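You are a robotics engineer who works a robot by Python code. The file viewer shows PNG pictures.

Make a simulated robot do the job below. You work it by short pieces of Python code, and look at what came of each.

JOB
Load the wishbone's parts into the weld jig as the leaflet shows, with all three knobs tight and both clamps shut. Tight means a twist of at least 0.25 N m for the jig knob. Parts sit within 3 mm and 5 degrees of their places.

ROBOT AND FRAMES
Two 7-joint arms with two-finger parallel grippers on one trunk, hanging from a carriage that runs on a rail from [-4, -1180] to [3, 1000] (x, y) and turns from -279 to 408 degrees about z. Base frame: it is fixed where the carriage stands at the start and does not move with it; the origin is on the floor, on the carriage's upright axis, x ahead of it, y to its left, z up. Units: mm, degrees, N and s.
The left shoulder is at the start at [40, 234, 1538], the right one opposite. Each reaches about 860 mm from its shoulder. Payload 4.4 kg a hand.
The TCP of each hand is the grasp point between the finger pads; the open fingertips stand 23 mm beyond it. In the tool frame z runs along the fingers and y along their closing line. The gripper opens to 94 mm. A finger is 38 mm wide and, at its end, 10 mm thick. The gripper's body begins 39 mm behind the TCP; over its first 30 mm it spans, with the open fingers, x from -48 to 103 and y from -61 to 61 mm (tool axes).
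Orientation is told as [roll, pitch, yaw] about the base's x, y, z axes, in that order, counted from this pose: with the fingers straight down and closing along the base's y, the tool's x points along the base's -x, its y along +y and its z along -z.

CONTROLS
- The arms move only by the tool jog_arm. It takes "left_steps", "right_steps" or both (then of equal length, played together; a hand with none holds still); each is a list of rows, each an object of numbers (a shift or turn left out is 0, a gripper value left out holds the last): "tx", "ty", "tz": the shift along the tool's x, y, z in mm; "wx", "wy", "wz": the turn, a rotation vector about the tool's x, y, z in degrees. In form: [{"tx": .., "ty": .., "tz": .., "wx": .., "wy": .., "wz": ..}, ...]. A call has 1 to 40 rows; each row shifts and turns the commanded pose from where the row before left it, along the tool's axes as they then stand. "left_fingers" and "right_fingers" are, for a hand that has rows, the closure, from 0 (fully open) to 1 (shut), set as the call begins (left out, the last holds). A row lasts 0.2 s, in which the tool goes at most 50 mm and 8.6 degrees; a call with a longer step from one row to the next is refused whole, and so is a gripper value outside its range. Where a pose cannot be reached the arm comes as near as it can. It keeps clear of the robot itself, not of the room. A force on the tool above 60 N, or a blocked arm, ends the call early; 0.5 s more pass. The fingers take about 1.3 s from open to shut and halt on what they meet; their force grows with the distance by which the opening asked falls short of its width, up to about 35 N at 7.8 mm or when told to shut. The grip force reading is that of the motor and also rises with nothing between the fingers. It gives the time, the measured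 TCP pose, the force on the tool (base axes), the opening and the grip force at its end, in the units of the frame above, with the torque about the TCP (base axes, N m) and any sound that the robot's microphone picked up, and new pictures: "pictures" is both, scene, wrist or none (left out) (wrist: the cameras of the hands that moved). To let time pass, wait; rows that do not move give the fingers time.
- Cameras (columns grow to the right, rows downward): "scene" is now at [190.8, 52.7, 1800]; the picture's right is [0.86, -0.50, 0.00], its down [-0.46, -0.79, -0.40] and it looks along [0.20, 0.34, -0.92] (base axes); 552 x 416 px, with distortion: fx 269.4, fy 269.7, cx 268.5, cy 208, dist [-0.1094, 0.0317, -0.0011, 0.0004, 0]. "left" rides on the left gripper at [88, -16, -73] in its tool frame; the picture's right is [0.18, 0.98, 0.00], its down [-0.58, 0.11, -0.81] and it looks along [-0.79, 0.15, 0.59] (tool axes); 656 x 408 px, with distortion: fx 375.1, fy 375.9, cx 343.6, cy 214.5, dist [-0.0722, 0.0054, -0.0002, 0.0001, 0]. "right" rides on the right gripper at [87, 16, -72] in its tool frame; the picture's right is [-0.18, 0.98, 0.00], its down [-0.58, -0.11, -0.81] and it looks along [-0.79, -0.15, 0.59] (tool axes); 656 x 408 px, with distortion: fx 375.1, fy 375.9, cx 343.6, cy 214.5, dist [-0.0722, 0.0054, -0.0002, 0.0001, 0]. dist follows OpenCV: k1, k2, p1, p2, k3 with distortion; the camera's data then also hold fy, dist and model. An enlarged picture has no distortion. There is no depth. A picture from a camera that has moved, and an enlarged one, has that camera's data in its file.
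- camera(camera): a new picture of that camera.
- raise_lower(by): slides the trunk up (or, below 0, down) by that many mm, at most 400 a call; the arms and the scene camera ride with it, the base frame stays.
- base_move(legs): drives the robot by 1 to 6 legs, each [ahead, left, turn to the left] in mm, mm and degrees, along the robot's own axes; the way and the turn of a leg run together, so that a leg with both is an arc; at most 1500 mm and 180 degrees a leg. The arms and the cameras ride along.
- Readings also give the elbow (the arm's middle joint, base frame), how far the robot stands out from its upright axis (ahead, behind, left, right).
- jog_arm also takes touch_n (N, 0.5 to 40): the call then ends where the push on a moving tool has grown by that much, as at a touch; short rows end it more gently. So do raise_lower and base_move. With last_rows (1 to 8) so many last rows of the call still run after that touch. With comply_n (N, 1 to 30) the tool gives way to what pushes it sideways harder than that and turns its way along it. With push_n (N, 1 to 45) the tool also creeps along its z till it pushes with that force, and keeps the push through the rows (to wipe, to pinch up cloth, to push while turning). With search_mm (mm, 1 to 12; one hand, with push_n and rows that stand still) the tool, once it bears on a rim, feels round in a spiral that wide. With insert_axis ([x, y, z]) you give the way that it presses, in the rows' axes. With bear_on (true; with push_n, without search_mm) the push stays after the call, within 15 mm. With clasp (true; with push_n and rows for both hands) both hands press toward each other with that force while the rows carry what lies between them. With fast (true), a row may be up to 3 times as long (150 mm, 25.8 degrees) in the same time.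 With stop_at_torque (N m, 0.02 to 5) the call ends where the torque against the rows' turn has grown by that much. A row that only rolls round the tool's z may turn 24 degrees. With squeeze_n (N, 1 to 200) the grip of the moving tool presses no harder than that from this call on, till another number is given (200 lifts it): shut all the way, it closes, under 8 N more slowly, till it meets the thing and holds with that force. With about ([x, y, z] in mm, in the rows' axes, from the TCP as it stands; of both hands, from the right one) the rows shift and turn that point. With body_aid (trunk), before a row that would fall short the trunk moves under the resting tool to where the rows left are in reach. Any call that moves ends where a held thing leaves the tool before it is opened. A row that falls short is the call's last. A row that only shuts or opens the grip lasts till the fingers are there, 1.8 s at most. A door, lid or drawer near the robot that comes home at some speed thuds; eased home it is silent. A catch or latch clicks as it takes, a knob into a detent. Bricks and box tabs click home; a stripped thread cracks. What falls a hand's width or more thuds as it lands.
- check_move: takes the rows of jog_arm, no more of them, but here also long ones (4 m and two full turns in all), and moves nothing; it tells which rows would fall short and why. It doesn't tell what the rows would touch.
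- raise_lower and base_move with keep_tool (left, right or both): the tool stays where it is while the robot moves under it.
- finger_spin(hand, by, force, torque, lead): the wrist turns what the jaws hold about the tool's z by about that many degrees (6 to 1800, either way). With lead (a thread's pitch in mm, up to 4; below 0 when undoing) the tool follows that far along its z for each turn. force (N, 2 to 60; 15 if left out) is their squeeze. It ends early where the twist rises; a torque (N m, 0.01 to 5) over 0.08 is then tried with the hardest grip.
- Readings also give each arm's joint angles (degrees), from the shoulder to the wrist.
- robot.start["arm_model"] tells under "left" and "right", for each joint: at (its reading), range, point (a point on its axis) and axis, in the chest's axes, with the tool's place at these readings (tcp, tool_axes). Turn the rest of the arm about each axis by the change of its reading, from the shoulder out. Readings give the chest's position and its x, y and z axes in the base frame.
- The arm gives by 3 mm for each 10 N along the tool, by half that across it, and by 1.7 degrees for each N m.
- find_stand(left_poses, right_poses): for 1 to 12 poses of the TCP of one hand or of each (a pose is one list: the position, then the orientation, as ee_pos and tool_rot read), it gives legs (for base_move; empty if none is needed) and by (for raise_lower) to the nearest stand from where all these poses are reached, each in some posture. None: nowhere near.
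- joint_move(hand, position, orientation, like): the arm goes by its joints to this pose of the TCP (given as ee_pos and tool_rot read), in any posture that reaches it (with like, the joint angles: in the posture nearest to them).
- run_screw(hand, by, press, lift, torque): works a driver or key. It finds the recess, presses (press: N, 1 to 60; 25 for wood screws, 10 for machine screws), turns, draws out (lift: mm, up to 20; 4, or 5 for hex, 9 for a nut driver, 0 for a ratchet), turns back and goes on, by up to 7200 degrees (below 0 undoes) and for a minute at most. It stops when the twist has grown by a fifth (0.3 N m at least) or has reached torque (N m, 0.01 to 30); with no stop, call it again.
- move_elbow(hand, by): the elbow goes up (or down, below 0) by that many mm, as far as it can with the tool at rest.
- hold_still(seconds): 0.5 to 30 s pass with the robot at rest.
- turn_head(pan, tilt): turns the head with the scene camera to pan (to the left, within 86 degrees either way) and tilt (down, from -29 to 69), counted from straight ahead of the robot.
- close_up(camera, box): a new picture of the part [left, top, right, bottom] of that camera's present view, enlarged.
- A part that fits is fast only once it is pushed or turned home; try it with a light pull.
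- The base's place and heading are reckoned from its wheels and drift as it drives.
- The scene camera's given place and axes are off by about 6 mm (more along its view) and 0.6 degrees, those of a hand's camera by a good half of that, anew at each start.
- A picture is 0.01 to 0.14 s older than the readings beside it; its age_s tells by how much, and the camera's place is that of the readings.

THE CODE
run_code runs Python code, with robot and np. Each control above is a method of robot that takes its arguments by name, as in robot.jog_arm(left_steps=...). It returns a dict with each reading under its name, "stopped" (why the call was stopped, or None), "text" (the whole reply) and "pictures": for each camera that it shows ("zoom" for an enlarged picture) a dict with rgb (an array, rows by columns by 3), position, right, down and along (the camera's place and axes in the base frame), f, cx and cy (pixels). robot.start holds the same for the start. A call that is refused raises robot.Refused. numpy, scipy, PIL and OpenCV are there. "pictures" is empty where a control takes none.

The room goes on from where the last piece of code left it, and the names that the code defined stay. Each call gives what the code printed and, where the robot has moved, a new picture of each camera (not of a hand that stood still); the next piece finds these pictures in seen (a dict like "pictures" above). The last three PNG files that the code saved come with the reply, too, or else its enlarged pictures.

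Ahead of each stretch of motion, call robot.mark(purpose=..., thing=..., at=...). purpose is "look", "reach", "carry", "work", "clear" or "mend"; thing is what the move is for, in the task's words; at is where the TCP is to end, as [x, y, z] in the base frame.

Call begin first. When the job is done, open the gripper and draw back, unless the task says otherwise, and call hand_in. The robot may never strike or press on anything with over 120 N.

Request:
begin()

```text
The code runs in /workdir/runs/start0.
t: 0.0
left_ee_pos: [310.6, 480.5, 1162.3]
left_tool_rot: [-0.1, 0.0, 0.0]
left_contact_force: [-1.0, 0.0, -1.1]
left_torque: [-0.04, 0.01, 0.03]
left_finger_gap: 94.3
left_grasp_force: 0.1
left_joint angles: [-24.7, 66.4, 4.2, 116.3, 60.7, -80.9, 22.6]
left_elbow: [5.0, 579.7, 1390.8]
right_ee_pos: [622.9, 28.4, 1234.3]
right_tool_rot: [0.0, 0.0, 0.0]
right_contact_force: [0.7, -0.3, 0.3]
right_torque: [0.02, 0.01, 0.0]
right_finger_gap: 93.9
right_grasp_force: 0.0
right_joint angles: [78.9, 0.8, -95.5, 53.0, -95.6, 78.9, -126.7]
right_elbow: [407.6, -206.6, 1463.9]
trunk travel left (down, up): [-675.0, 95.0]
robot x, y, heading: [-0.7, -1.2, -0.2]
stands out: [677.0, 94.0, 658.0, 294.0]
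chest position: [-1.2, -0.8, 1537.8]
chest axes: [[1.0, 0.0, 0.0], [0.0, 1.0, 0.0], [0.0, 0.0, 1.0]]
head pan, tilt: [59.7, 66.6]
at 0 s; pictures: scene, right, left
```

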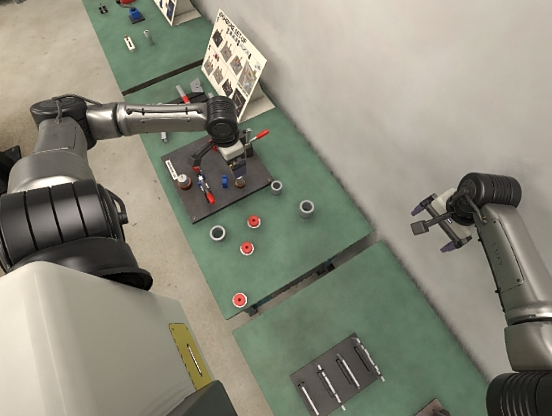

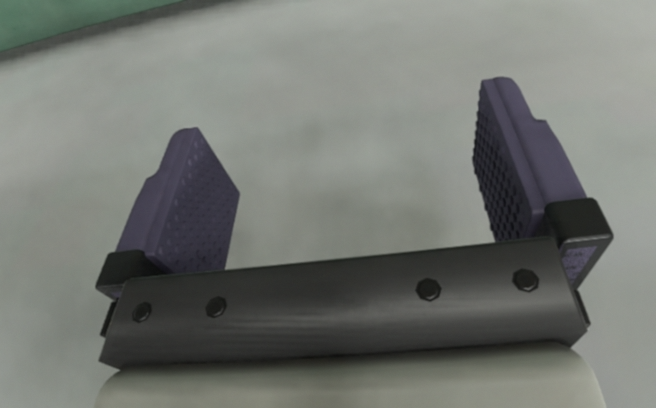

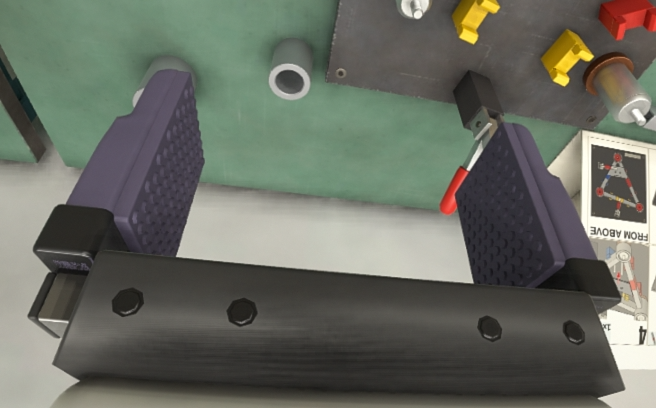

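```python
print(robot.start.keys())
for k,v in robot.start.items():
    if k not in ('pictures','text'): print(k, v)
for k,v in robot.start['pictures'].items():
    print(k,{a:b for a,b in v.items() if a!='rgb'})
r=robot.close_up(camera='scene',box=[190,0,290,125])
r=robot.close_up(camera='scene',box=[150,110,290,230])
r=robot.close_up(camera='scene',box=[280,320,400,416])
```

```text
dict_keys(['stopped', 'text', 't', 'left_ee_pos', 'left_tool_rot', 'left_contact_force', 'left_torque', 'left_finger_gap', 'left_grasp_force', 'left_joint angles', 'left_elbow', 'right_ee_pos', 'right_tool_rot', 'right_contact_force', 'right_torque', 'right_finger_gap', 'right_grasp_force', 'right_joint angles', 'right_elbow', 'trunk travel left (down, up)', 'robot x, y, heading', 'stands out', 'chest position', 'chest axes', 'head pan, tilt', 'pictures', 'arm_model'])
stopped None
t 0.0
left_ee_pos [310.6, 480.5, 1162.3]
left_tool_rot [-0.1, 0.0, 0.0]
left_contact_force [-1.0, 0.0, -1.1]
left_torque [-0.04, 0.01, 0.03]
left_finger_gap 94.3
left_grasp_force 0.1
left_joint angles [-24.7, 66.4, 4.2, 116.3, 60.7, -80.9, 22.6]
left_elbow [5.0, 579.7, 1390.8]
right_ee_pos [622.9, 28.4, 1234.3]
right_tool_rot [0.0, 0.0, 0.0]
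right_contact_force [0.7, -0.3, 0.3]
right_torque [0.02, 0.01, 0.0]
right_finger_gap 93.9
right_grasp_force 0.0
right_joint angles [78.9, 0.8, -95.5, 53.0, -95.6, 78.9, -126.7]
right_elbow [407.6, -206.6, 1463.9]
trunk travel left (down, up) [-675.0, 95.0]
robot x, y, heading [-0.7, -1.2, -0.2]
stands out [677.0, 94.0, 658.0, 294.0]
chest position [-1.2, -0.8, 1537.8]
chest axes [[1.0, 0.0, 0.0], [0.0, 1.0, 0.0], [0.0, 0.0, 1.0]]
head pan, tilt [59.7, 66.6]
arm_model {'left': {'at': [-24.69, 66.42, 4.21, 116.3, 60.66, -80.94, 22.61], 'range': [[-66.0, 170.0], [-23.0, 147.0], [-147.0, 147.0], [2.0, 144.0], [-164.0, 164.0], [-115.0, 115.0], [-172.0, 172.0]], 'point': [[40.0, 161.4, 0.0], [40.0, 234.3, 0.0], [21.2, 337.3, -40.8], [6.6, 578.5, -147.2], [109.8, 565.0, -178.7], [311.6, 481.0, -213.6], [311.6, 481.0, -268.6]], 'axis': [[0.0, -1.0, 0.0], [0.9086, 0.0, -0.4177], [0.1671, -0.9165, 0.3634], [-0.3152, -0.3989, -0.8611], [-0.9115, 0.3798, 0.1577], [-0.3847, -0.923, -0.0007], [-0.0001, -0.0007, 1.0]], 'slides': [False, False, False, False, False, False, False], 'tcp': [311.6, 481.1, -375.6], 'tool_axes': [[-1.0, 0.0003, -0.0001], [0.0003, 1.0, 0.0007], [0.0001, 0.0007, -1.0]]}, 'right': {'at': [78.9, 0.79, -95.49, 53.02, -95.59, 78.86, -126.71], 'range': [[-66.0, 170.0], [-23.0, 147.0], [-147.0, 147.0], [2.0, 144.0], [-164.0, 164.0], [-115.0, 115.0], [-172.0, 172.0]], 'point': [[40.0, -161.4, 0.0], [40.0, -234.4, 0.0], [150.2, -235.9, -21.6], [407.3, -208.4, -75.1], [493.0, -145.5, -98.1], [622.7, 28.7, -140.8], [622.7, 28.7, -195.8]], 'axis': [[0.0, -1.0, 0.0], [-0.1924, 0.0, -0.9813], [0.9812, -0.0138, -0.1924], [0.1929, 0.0957, 0.9765], [0.5863, 0.7868, -0.1929], [-0.8019, 0.5975, 0.0001], [0.0001, 0.0003, -1.0]], 'slides': [False, False, False, False, False, False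, False], 'tcp': [622.8, 28.7, -302.8], 'tool_axes': [[-1.0, -0.0003, -0.0001], [-0.0003, 1.0, 0.0003], [0.0001, 0.0003, -1.0]]}}
scene {'position': array([ 190.8,   52.7, 1800. ]), 'right': array([ 0.8633, -0.5046,  0.    ]), 'down': array([-0.463 , -0.7921, -0.3979]), 'along': array([ 0.2008,  0.3435, -0.9174]), 'f': 269.4, 'cx': 268.5, 'cy': 208.0, 'fy': 269.7, 'dist': array([-0.1094,  0.0317, -0.0011,  0.0004,  0.    ]), 'model': 'radial', 'age_s': 0.038}
right {'position': array([ 535.8,   44. , 1308.7]), 'right': array([0.1844, 0.9829, 0.0014]), 'down': array([ 0.5815, -0.1103,  0.806 ]), 'along': array([ 0.7923, -0.1477, -0.5919]), 'f': 375.1, 'cx': 343.6, 'cy': 214.5, 'fy': 375.9, 'dist': array([-0.0722,  0.0054, -0.0002,  0.0001,  0.    ]), 'model': 'radial', 'age_s': 0.034}
left {'position': array([ 225.1,  466. , 1234.8]), 'right': array([-1.837e-01,  9.830e-01,  3.000e-04]), 'down': array([0.5802, 0.1081, 0.8072]), 'along': array([ 0.7935,  0.1484, -0.5902]), 'f': 375.1, 'cx': 343.6, 'cy': 214.5, 'fy': 375.9, 'dist': array([-0.0722,  0.0054, -0.0002,  0.0001,  0.    ]), 'model': 'radial', 'age_s': 0.029}
at 0 s; pictures: 002_zoom.png, 003_zoom.png, 004_zoom.png
```

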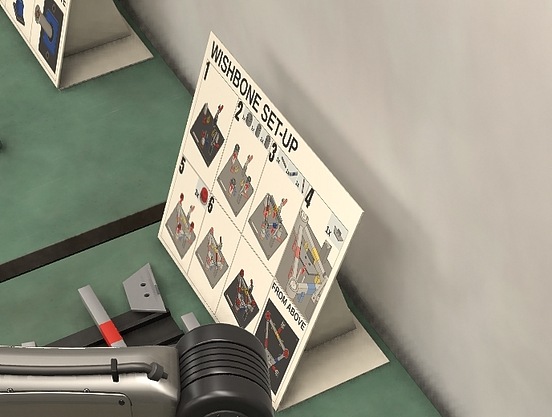

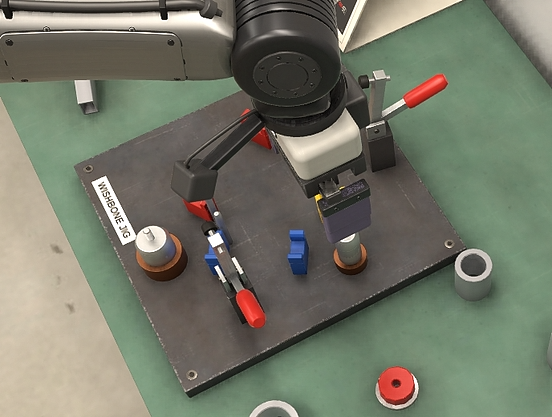

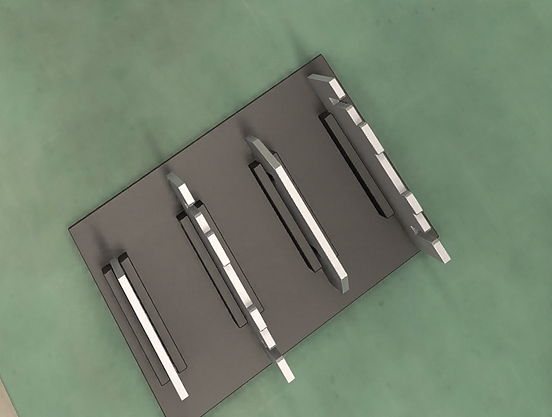

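```python
import cv2
from PIL import Image
r=robot.close_up(camera='scene',box=[198,5,290,74]); z1=r['pictures']['zoom']
r=robot.close_up(camera='scene',box=[198,55,290,124]); z2=r['pictures']['zoom']
r=robot.close_up(camera='left',box=[556,110,656,370]); z3=r['pictures']['zoom']
print({a:b for a,b in z1.items() if a!='rgb'}, z1['rgb'].shape)
print({a:b for a,b in z3.items() if a!='rgb'}, z3['rgb'].shape)
print(r['text'])
```

```text
{'position': array([ 190.8,   52.7, 1800. ]), 'right': array([ 0.8633, -0.5046,  0.    ]), 'down': array([-0.463 , -0.7921, -0.3979]), 'along': array([ 0.2008,  0.3435, -0.9174]), 'f': 1434.1, 'cx': 415.6, 'cy': 1147.9, 'age_s': 0.038} (417, 552, 3)
{'position': array([ 225.1,  466. , 1234.8]), 'right': array([-1.837e-01,  9.830e-01,  3.000e-04]), 'down': array([0.5802, 0.1081, 0.8072]), 'along': array([ 0.7935,  0.1484, -0.5902]), 'f': 557.4, 'cx': 89.1, 'cy': 164.4, 'age_s': 0.029} (412, 656, 3)
1.49 times; it has an f, cx and cy of its own
at 0 s; pictures: 005_zoom.png, 006_zoom.png, 007_zoom.png
```

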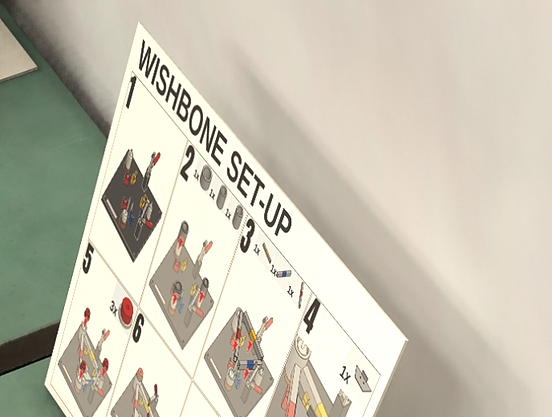

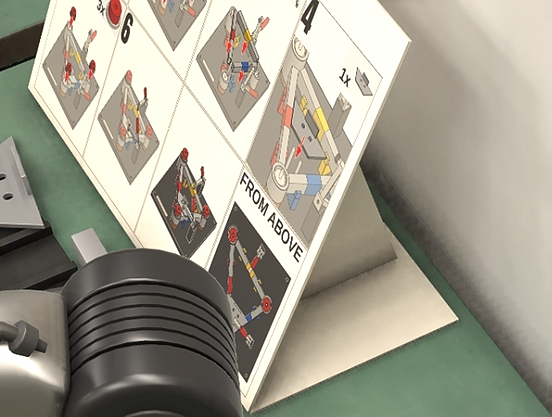

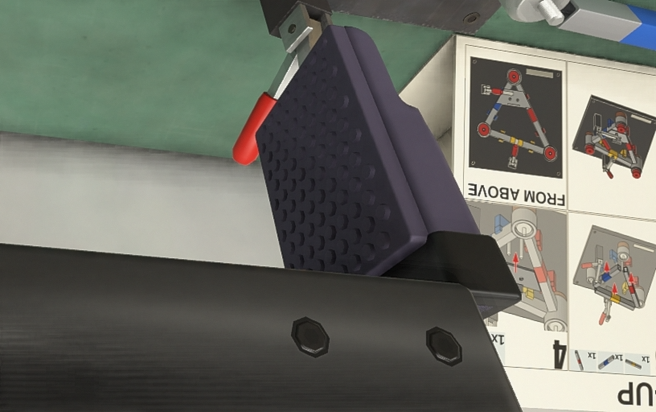

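```python
def zoom(cam,box,rot=False,name=None,scale=1):
    r=robot.close_up(camera=cam,box=box); z=r['pictures']['zoom']
    if name:
        im=z['rgb']
        if rot: im=im[::-1,::-1]
        im=Image.fromarray(np.ascontiguousarray(im))
        if scale!=1: im=im.resize((int(im.width*scale),int(im.height*scale)),Image.LANCZOS)
        im.save(name)
    return z
za=zoom('left',[560,138,656,240],True,'a.png',2)
zb=zoom('left',[580,225,656,330],True,'b.png',2)
zc=zoom('left',[300,0,656,150],True,'c.png',2)
```

```text
at 0 s; pictures: a.png, b.png, c.png
```

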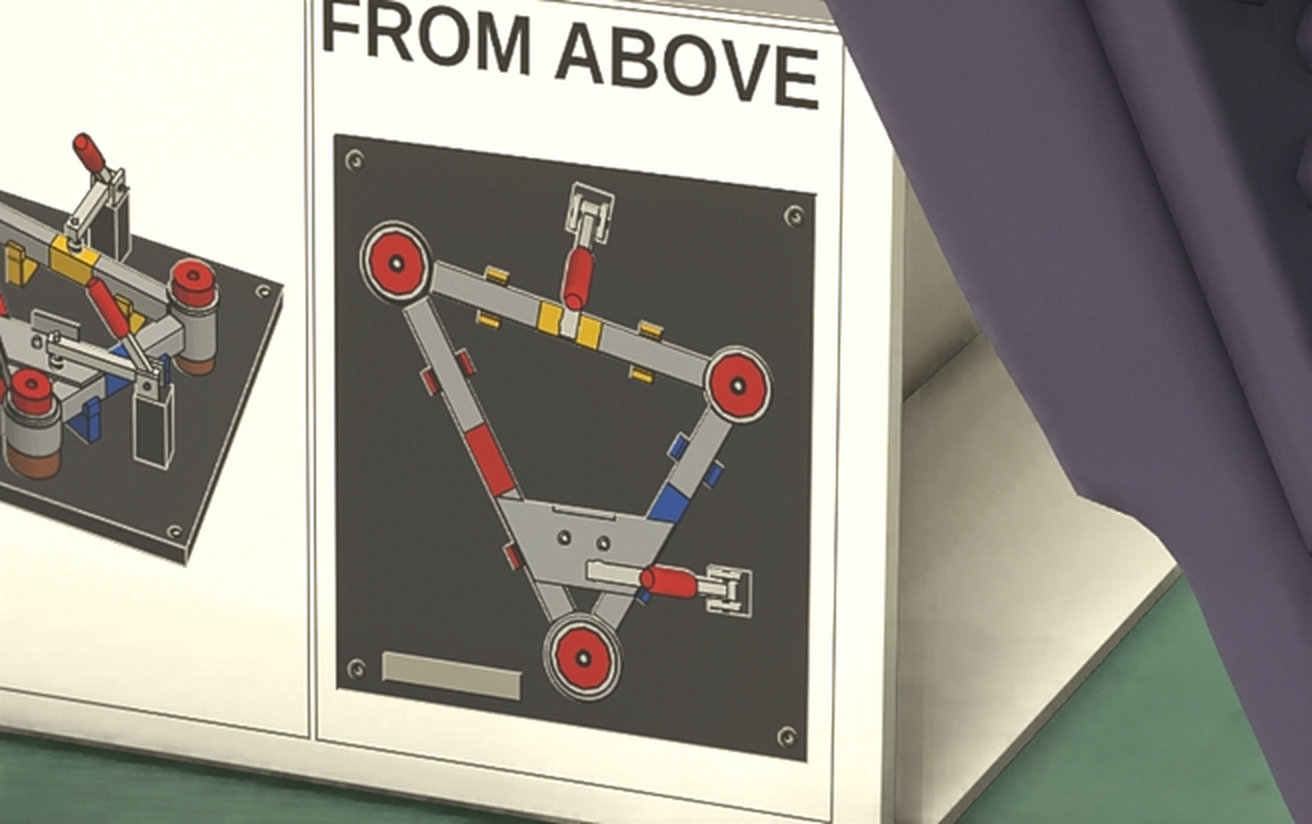

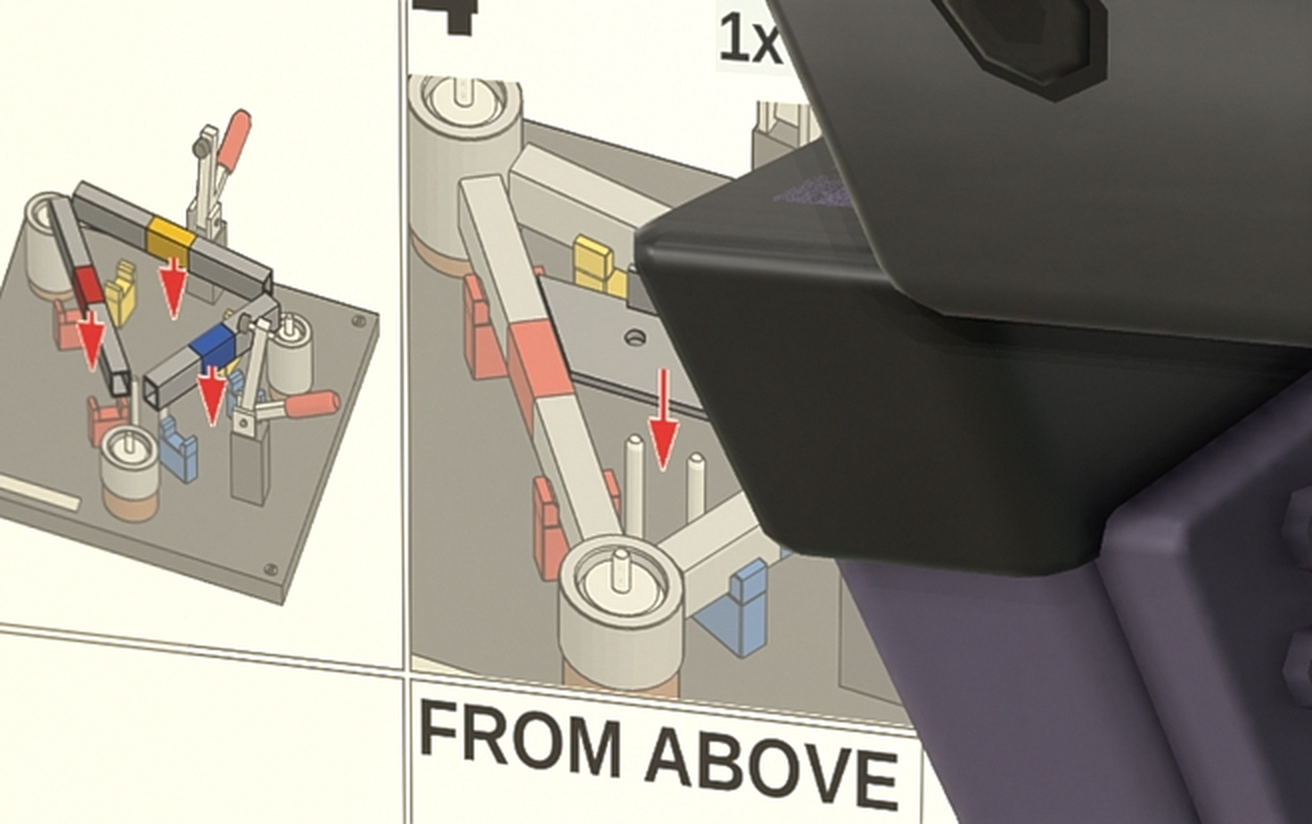

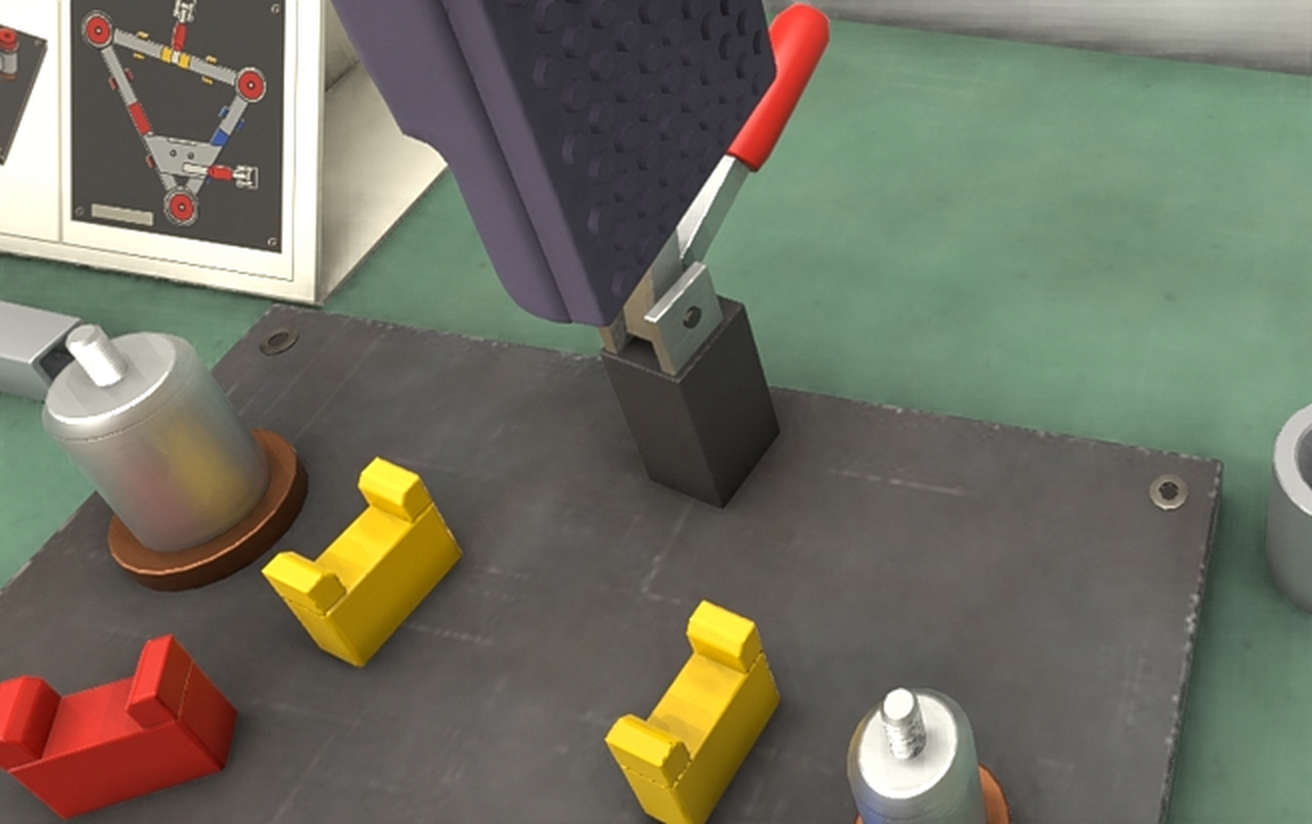

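```python
def ray(p,u,v):
    if 'dist' in p and p['dist'] is not None and np.any(np.array(p['dist'])!=0):
        K=np.array([[p['f'],0,p['cx']],[0,p.get('fy',p['f']),p['cy']],[0,0,1]])
        x,y=cv2.undistortPointsIter(np.array([[[u,v]]],float),K,np.array(p['dist'],float),None,None,(3,50,1e-9))[0,0]
    else:
        x=(u-p['cx'])/p['f']; y=(v-p['cy'])/p.get('fy',p['f'])
    d=x*np.array(p['right'])+y*np.array(p['down'])+np.array(p['along'])
    return np.array(p['position'],float), d/np.linalg.norm(d)
def onz(p,u,v,z):
    o,d=ray(p,u,v); return o+d*(z-o[2])/d[2]
def proj(p,P):
    P=np.atleast_2d(np.array(P,float))-np.array(p['position'])
    x=P@np.array(p['right'])/(P@np.array(p['along'])); y=P@np.array(p['down'])/(P@np.array(p['along']))
    if 'dist' in p and p['dist'] is not None:
        k1,k2,p1,p2,k3=p['dist']; r2=x*x+y*y; s=1+k1*r2+k2*r2**2+k3*r2**3
        x,y=x*s+2*p1*x*y+p2*(r2+2*x*x), y*s+p1*(r2+2*y*y)+2*p2*x*y
    return np.stack([p['f']*x+p['cx'],p.get('fy',p['f'])*y+p['cy']],-1)
def tri(rs):
    A=np.zeros((3,3));b=np.zeros(3)
    for o,d in rs:
        M=np.eye(3)-np.outer(d,d);A+=M;b+=M@o
    P=np.linalg.solve(A,b)
    return P,[float(np.linalg.norm(np.cross(P-o,d))) for o,d in rs]
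S0=robot.start['pictures']['scene'];L0=robot.start['pictures']['left']
sA=zoom('scene',[198,35,268,88],False,'a.png',2.4)
sB=zoom('scene',[200,170,325,265],False,'b.png',2.4)
sC=zoom('scene',[150,70,250,150],False,'c.png',2.4)
```

```text
at 0 s; pictures: a.png, b.png, c.png
```

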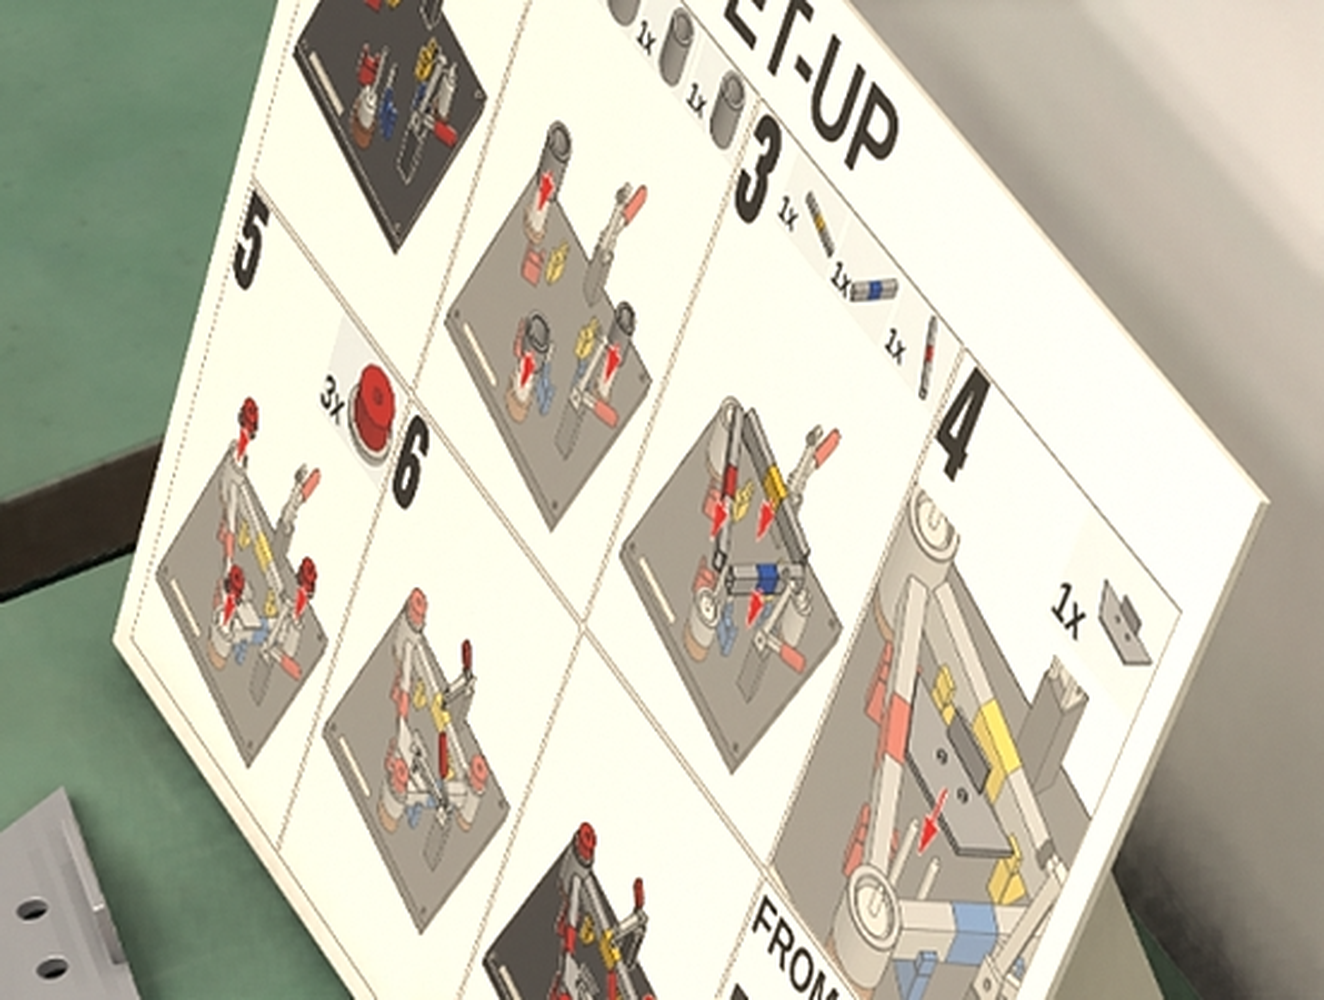

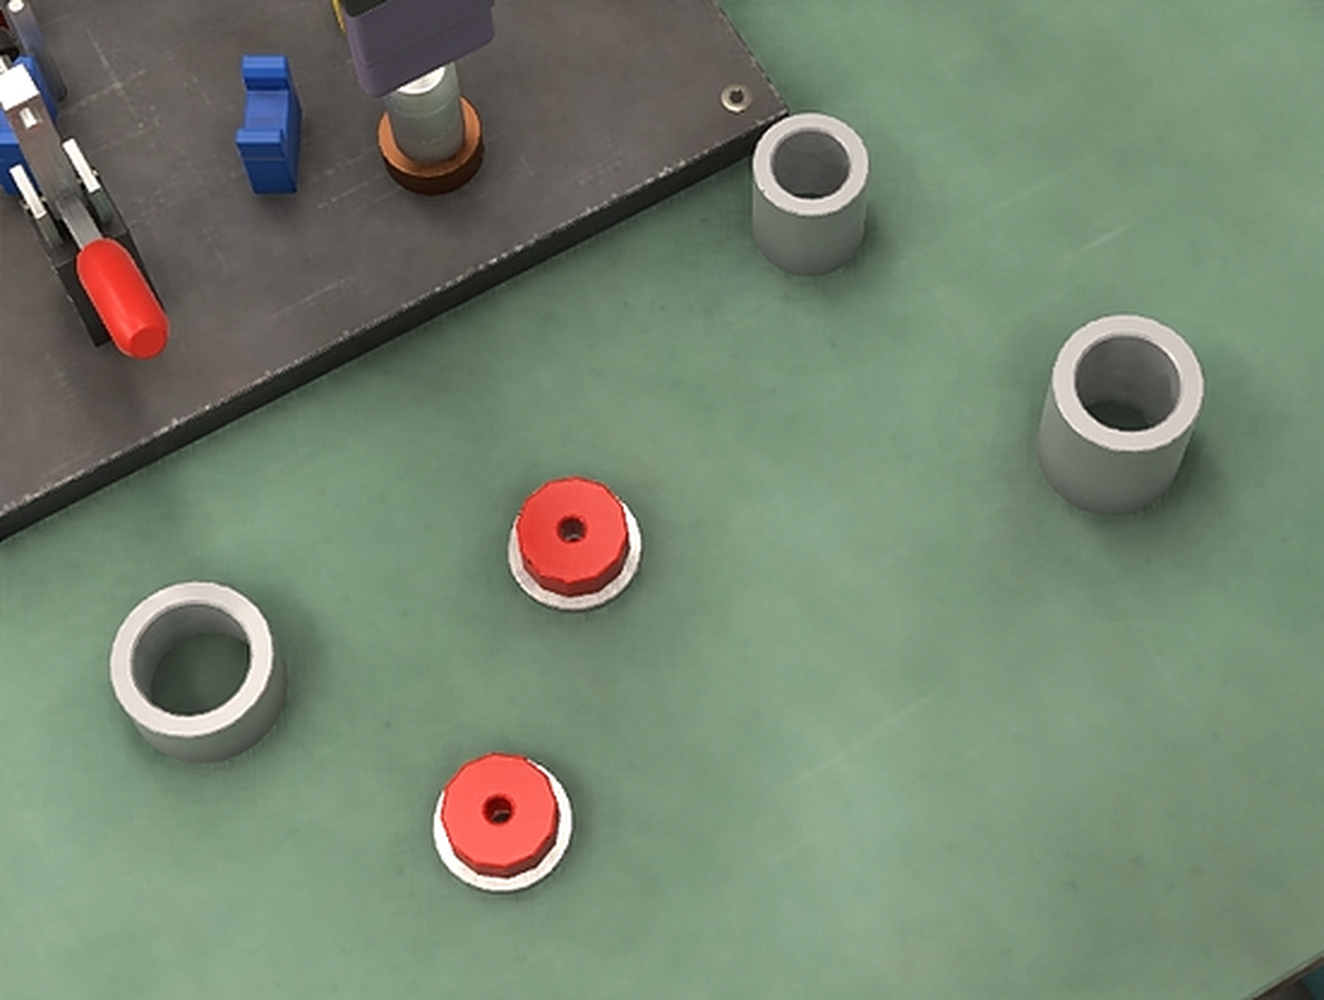

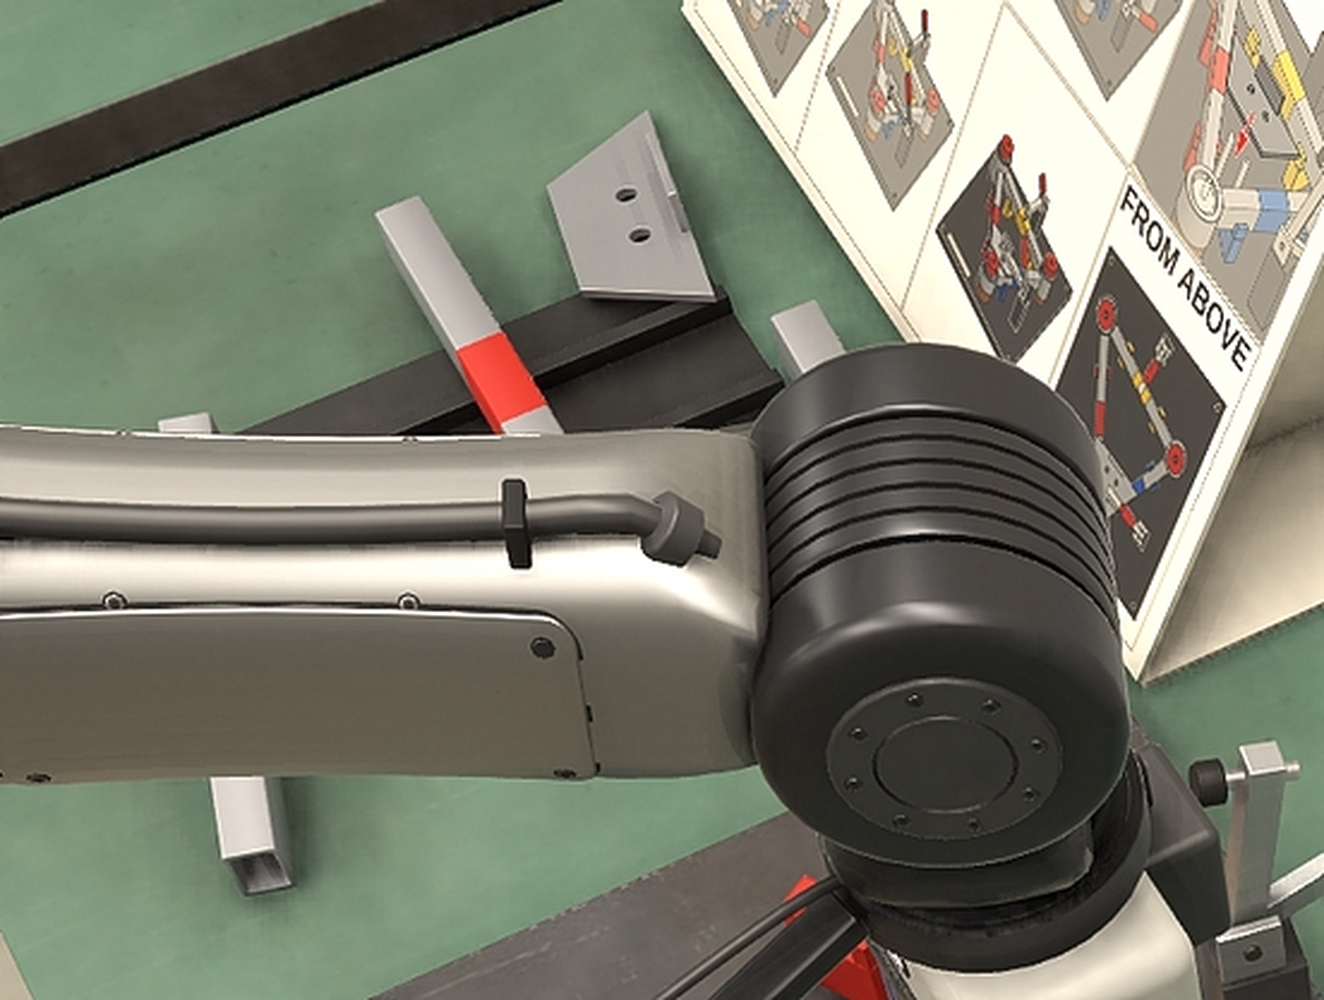

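```python
def unrot(z,u,v,s): 
    h,w=z['rgb'].shape[:2]
    return w-1-((u+.5)/s-.5), h-1-((v+.5)/s-.5)
def uns(u,v,s): return (u+.5)/s-.5,(v+.5)/s-.5
print(tri([ray(sB,*uns(736,98,2.4)),ray(zc,*unrot(zc,1168,492,2))]))
print(tri([ray(sB,*uns(811,163,2.4)),ray(L0,290,81)]))
for nm,(u,v) in dict(k1=(254,221),k2=(247,248),k3=(240,299),sb=(217,232),sm=(307,206),gus=(197,88),c0=(161,156),c1=(194,222),c2=(277,181),edge=(235,318),edge2=(376,236)).items():
    print(nm,onz(S0,u,v,900).round(0))
print(robot.start['text'])
```

```text
(array([460.07494976, 507.0114795 , 868.65111013]), [0.5756522699089784, 0.5756522699089947])
(array([460.31502102, 454.51484887, 898.81925242]), [1.6115232758512645, 1.6115232758510245])
k1 [318. 372. 900.]
k2 [249. 298. 900.]
k3 [148. 161. 900.]
sb [185. 402. 900.]
sm [513. 325. 900.]
gus [ 407. 1085.  900.]
c0 [126. 809. 900.]
c1 [129. 477. 900.]
c2 [472. 470. 900.]
edge [106. 117. 900.]
edge2 [662. 104. 900.]
t: 0.0
left_ee_pos: [310.6, 480.5, 1162.3]
left_tool_rot: [-0.1, 0.0, 0.0]
left_contact_force: [-1.0, 0.0, -1.1]
left_torque: [-0.04, 0.01, 0.03]
left_finger_gap: 94.3
left_grasp_force: 0.1
left_joint angles: [-24.7, 66.4, 4.2, 116.3, 60.7, -80.9, 22.6]
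left_elbow: [5.0, 579.7, 1390.8]
right_ee_pos: [622.9, 28.4, 1234.3]
right_tool_rot: [0.0, 0.0, 0.0]
right_contact_force: [0.7, -0.3, 0.3]
right_torque: [0.02, 0.01, 0.0]
right_finger_gap: 93.9
right_grasp_force: 0.0
right_joint angles: [78.9, 0.8, -95.5, 53.0, -95.6, 78.9, -126.7]
right_elbow: [407.6, -206.6, 1463.9]
trunk travel left (down, up): [-675.0, 95.0]
robot x, y, heading: [-0.7, -1.2, -0.2]
stands out: [677.0, 94.0, 658.0, 294.0]
chest position: [-1.2, -0.8, 1537.8]
chest axes: [[1.0, 0.0, 0.0], [0.0, 1.0, 0.0], [0.0, 0.0, 1.0]]
head pan, tilt: [59.7, 66.6]
at 0 s; pictures: none, as the robot has not moved
```

```python
import pickle
lA=zoom('left',[380,0,520,88],True,'a.png',2)
lB=zoom('left',[516,0,656,130],True,'b.png',2)
lC=zoom('left',[250,20,360,110],True,'c.png',2)
r=robot.find_stand(left_poses=[[420,1130,880,0,0,0],[150,1000,890,0,0,0],[240,650,930,0,0,0],[400,700,910,0,0,20]],
                   right_poses=[[148,165,870,0,0,0],[530,340,890,0,0,0],[420,800,930,0,0,0],[185,640,930,0,0,0]])
print(r['text'])
# leaflet top corners
print(onz(S0,220,11,1100),onz(S0,266,60,1100),onz(S0,240,122,855),onz(S0,202,67,855))
```

```text
legs: [[1.9, 596.9, 0.0], [0.0, 0.0, 15.0]]
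by: -300.0
[ 642.40920537 1258.97310611 1100.        ] [ 650.17303035  858.00881481 1100.        ] [499.38215206 834.68937865 855.        ] [ 500.9529964  1265.17776174  855.        ]
at 0 s; pictures: scene, a.png, b.png, c.png
```

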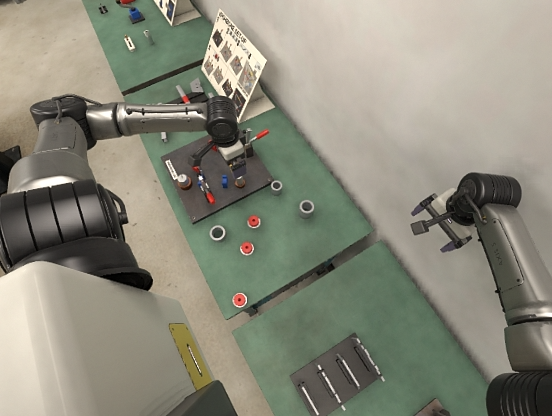

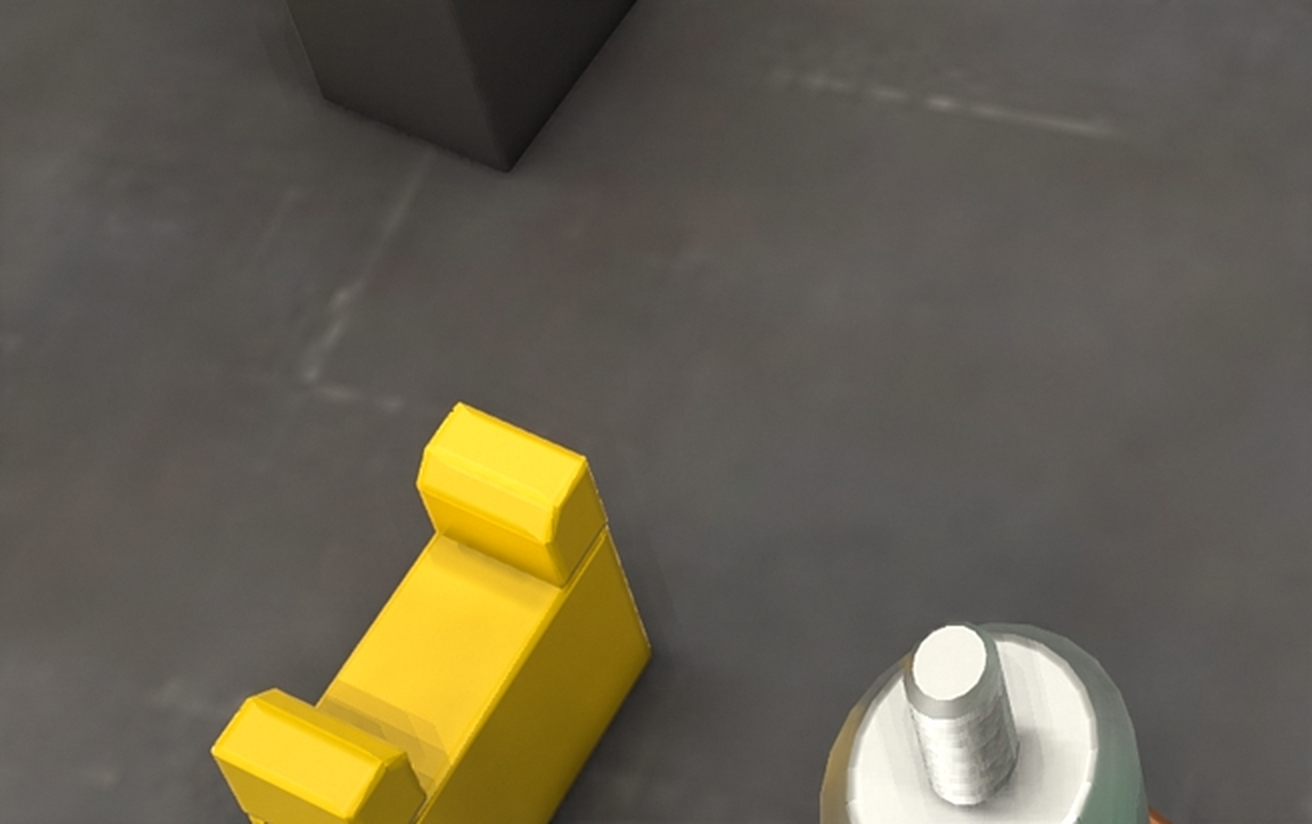

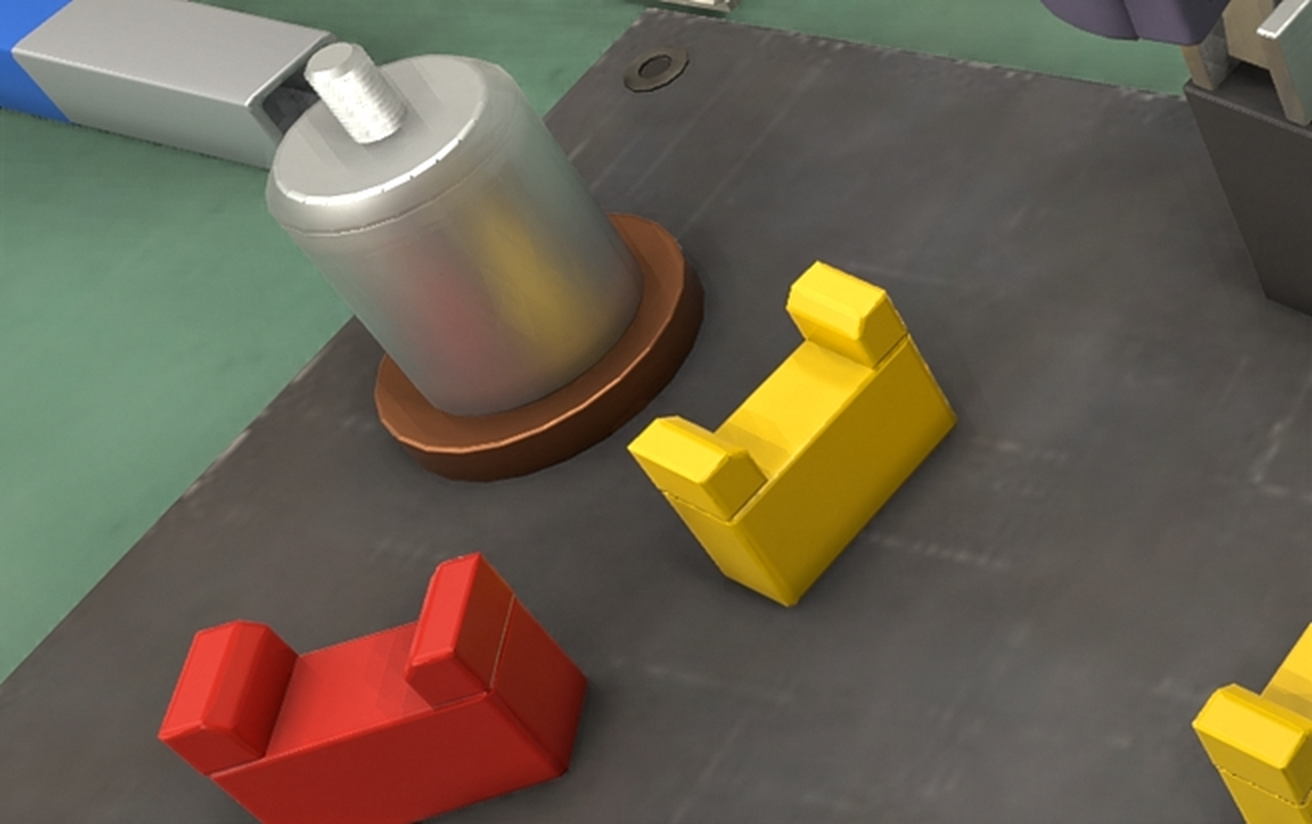

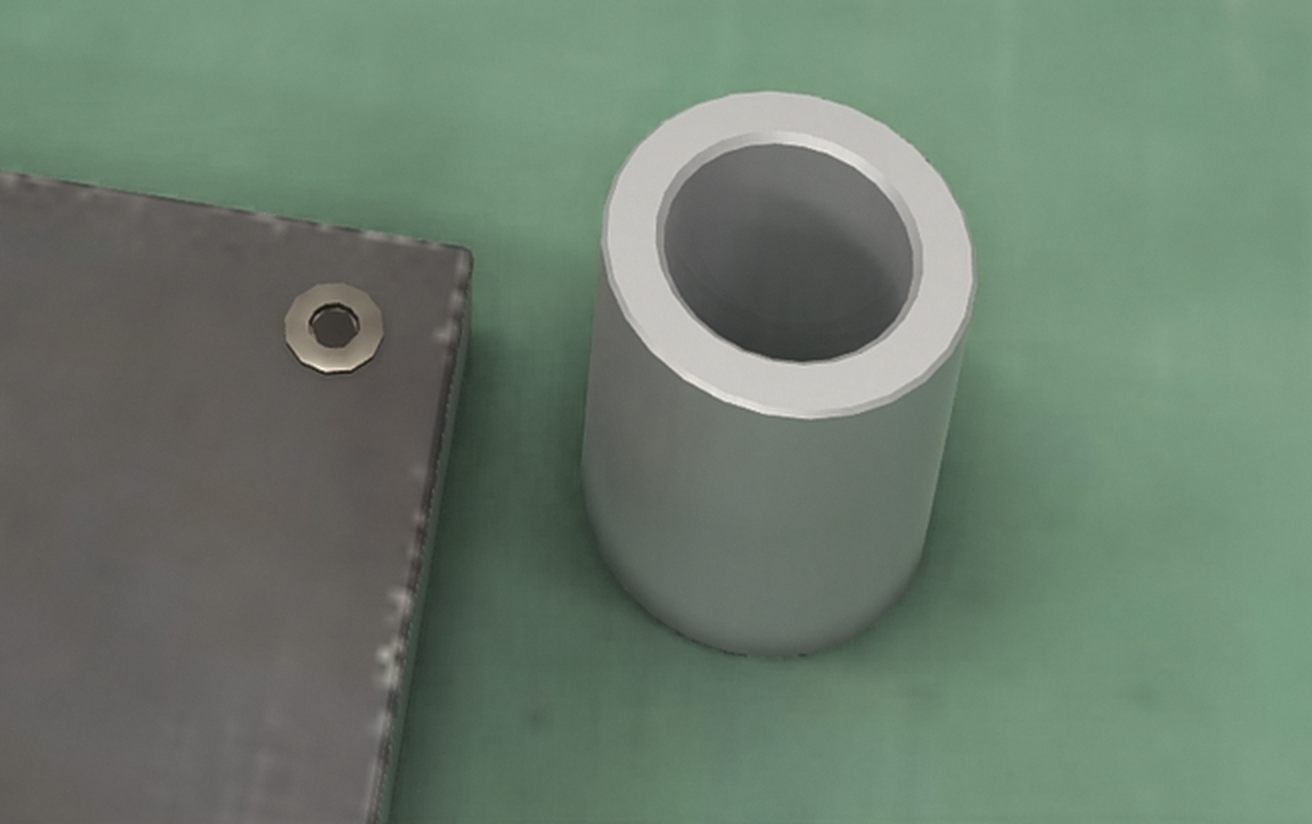

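```python
from scipy.spatial.transform import Rotation as Rot
R0=np.diag([-1.,1.,-1.])
def Rof(rpy): return Rot.from_euler('xyz',rpy,degrees=True).as_matrix()@R0
def rpyof(R): return Rot.from_matrix(R@R0.T).as_euler('xyz',degrees=True)
# poses expressed as if the robot had moved by dy, dz
def rel(p,dy,dz): return [p[0],p[1]-dy,p[2]-dz]+list(p[3:])
for dy,dz in [(620,-150),(620,-250)]:
  for h,p in [('left',[420,1130,880,0,0,0]),('left',[150,1000,890,0,0,0]),('left',[240,650,930,0,0,0]),('left',[400,700,910,0,0,20]),('left',[185,640,930,0,0,0]),('left',[400,570,930,0,0,0]),
            ('right',[148,165,870,0,0,0]),('right',[530,340,890,0,0,0]),('right',[420,800,930,0,0,0]),('right',[185,640,930,0,0,0]),('right',[185,640,930,0,0,90]),('right',[400,570,930,0,0,0])]:
    r=robot.find_stand(**{h+'_poses':[rel(p,dy,dz)]})
    print(dy,dz,h,p,r['text'].replace('\n',' '))
```

```text
620 -150 left [420, 1130, 880, 0, 0, 0] legs: [] by: -100.0
620 -150 left [150, 1000, 890, 0, 0, 0] legs: [] by: 0.0
620 -150 left [240, 650, 930, 0, 0, 0] legs: [] by: 0.0
620 -150 left [400, 700, 910, 0, 0, 20] legs: [] by: 0.0
620 -150 left [185, 640, 930, 0, 0, 0] legs: [] by: 0.0
620 -150 left [400, 570, 930, 0, 0, 0] legs: [] by: 0.0
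620 -150 right [148, 165, 870, 0, 0, 0] legs: [] by: 0.0
620 -150 right [530, 340, 890, 0, 0, 0] legs: [] by: -100.0
620 -150 right [420, 800, 930, 0, 0, 0] legs: [[0.2, 71.9, 0.0]] by: -100.0
620 -150 right [185, 640, 930, 0, 0, 0] legs: [] by: 0.0
620 -150 right [185, 640, 930, 0, 0, 90] legs: [] by: 0.0
620 -150 right [400, 570, 930, 0, 0, 0] legs: [] by: 0.0
620 -250 left [420, 1130, 880, 0, 0, 0] legs: [] by: 0.0
620 -250 left [150, 1000, 890, 0, 0, 0] legs: [] by: 0.0
620 -250 left [240, 650, 930, 0, 0, 0] legs: [] by: 0.0
620 -250 left [400, 700, 910, 0, 0, 20] legs: [] by: 0.0
620 -250 left [185, 640, 930, 0, 0, 0] legs: [] by: 0.0
620 -250 left [400, 570, 930, 0, 0, 0] legs: [] by: 0.0
620 -250 right [148, 165, 870, 0, 0, 0] legs: [] by: 0.0
620 -250 right [530, 340, 890, 0, 0, 0] legs: [] by: 0.0
620 -250 right [420, 800, 930, 0, 0, 0] legs: [[0.2, 71.9, 0.0]] by: 0.0
620 -250 right [185, 640, 930, 0, 0, 0] legs: [] by: 0.0
620 -250 right [185, 640, 930, 0, 0, 90] legs: [] by: 0.0
620 -250 right [400, 570, 930, 0, 0, 0] legs: [] by: 0.0
at 0 s; pictures: scene
```

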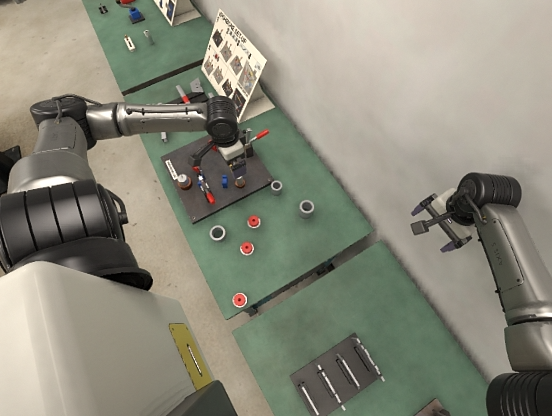

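```python
state={k:v for k,v in robot.start.items() if k!='pictures'}
def upd(r):
    for k,v in r.items():
        if k not in('pictures',): state[k]=v
    return r
def pose(h): return np.array(state[h+'_ee_pos'],float),Rof(state[h+'_tool_rot'])
def row(p0,R0_,p1,R1):
    t=R0_.T@(np.array(p1,float)-p0); w=Rot.from_matrix(R0_.T@R1).as_rotvec(degrees=True)
    return dict(tx=float(t[0]),ty=float(t[1]),tz=float(t[2]),wx=float(w[0]),wy=float(w[1]),wz=float(w[2]))
p,R=pose('left')
Rh=Rof([-90,0,0]); print(Rh[:,2])
rows=[];pp,RR=p,R
wps=[([200,350,950],Rof([-45,0,0])),([60,0,950],Rh)]+[([60,0,z],Rh) for z in range(1000,1451,50)]
for q,Q in wps:
    rows.append(row(pp,RR,q,Q));pp,RR=np.array(q,float),Q
r=robot.check_move(left_steps=rows);print(r['text']);print(r.keys())
```

```text
[ 0.00000000e+00 -1.00000000e+00 -2.22044605e-16]
left hand would fall short: row 9, 10, 11, 12 (row 9: joint 4 at its end (1 is at the shoulder); short by 33.0 mm and 0.0 degrees; no clear posture reaches the last pose from here; with body_aid the robot looks for a place from which the rows are in reach)
dict_keys(['stopped', 'text', 'left hand would fall short', 'pictures'])
at 0 s; pictures: scene
```

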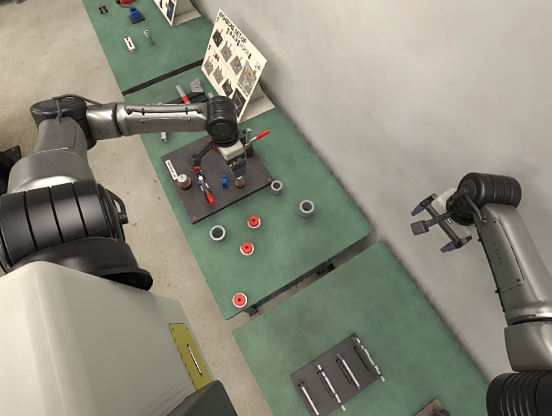

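```python
LP=[[420,1130,880,0,0,0],[420,1130,880,0,0,90],[420,1130,880,0,0,-90],[150,1000,890,0,0,90],[150,1000,890,0,0,-90],[260,650,930,0,0,90],[260,650,930,0,0,-90],[400,700,910,0,0,70],[400,700,910,0,0,-110],[480,670,980,0,0,0]]
RP=[[148,175,870,0,0,0],[530,340,890,0,0,0],[420,800,930,0,0,0],[420,800,930,0,0,60],[185,640,930,0,0,0],[185,640,930,0,0,90],[400,570,930,0,0,0],[480,670,980,0,0,0]]
for dy,dz in [(680,-200),(700,-200),(720,-200),(700,-230)]:
    a=robot.find_stand(left_poses=[rel(p,dy,dz) for p in LP]);b=robot.find_stand(right_poses=[rel(p,dy,dz) for p in RP])
    print(dy,dz,a['text'].replace('\n',' '),'|',b['text'].replace('\n',' '))
```

```text
680 -200 legs: [] by: 0.0 | legs: [] by: -100.0
700 -200 legs: [] by: 0.0 | legs: [] by: 0.0
720 -200 legs: [] by: 0.0 | legs: [] by: 0.0
700 -230 legs: [] by: 0.0 | legs: [] by: 0.0
at 0 s; pictures: scene
```

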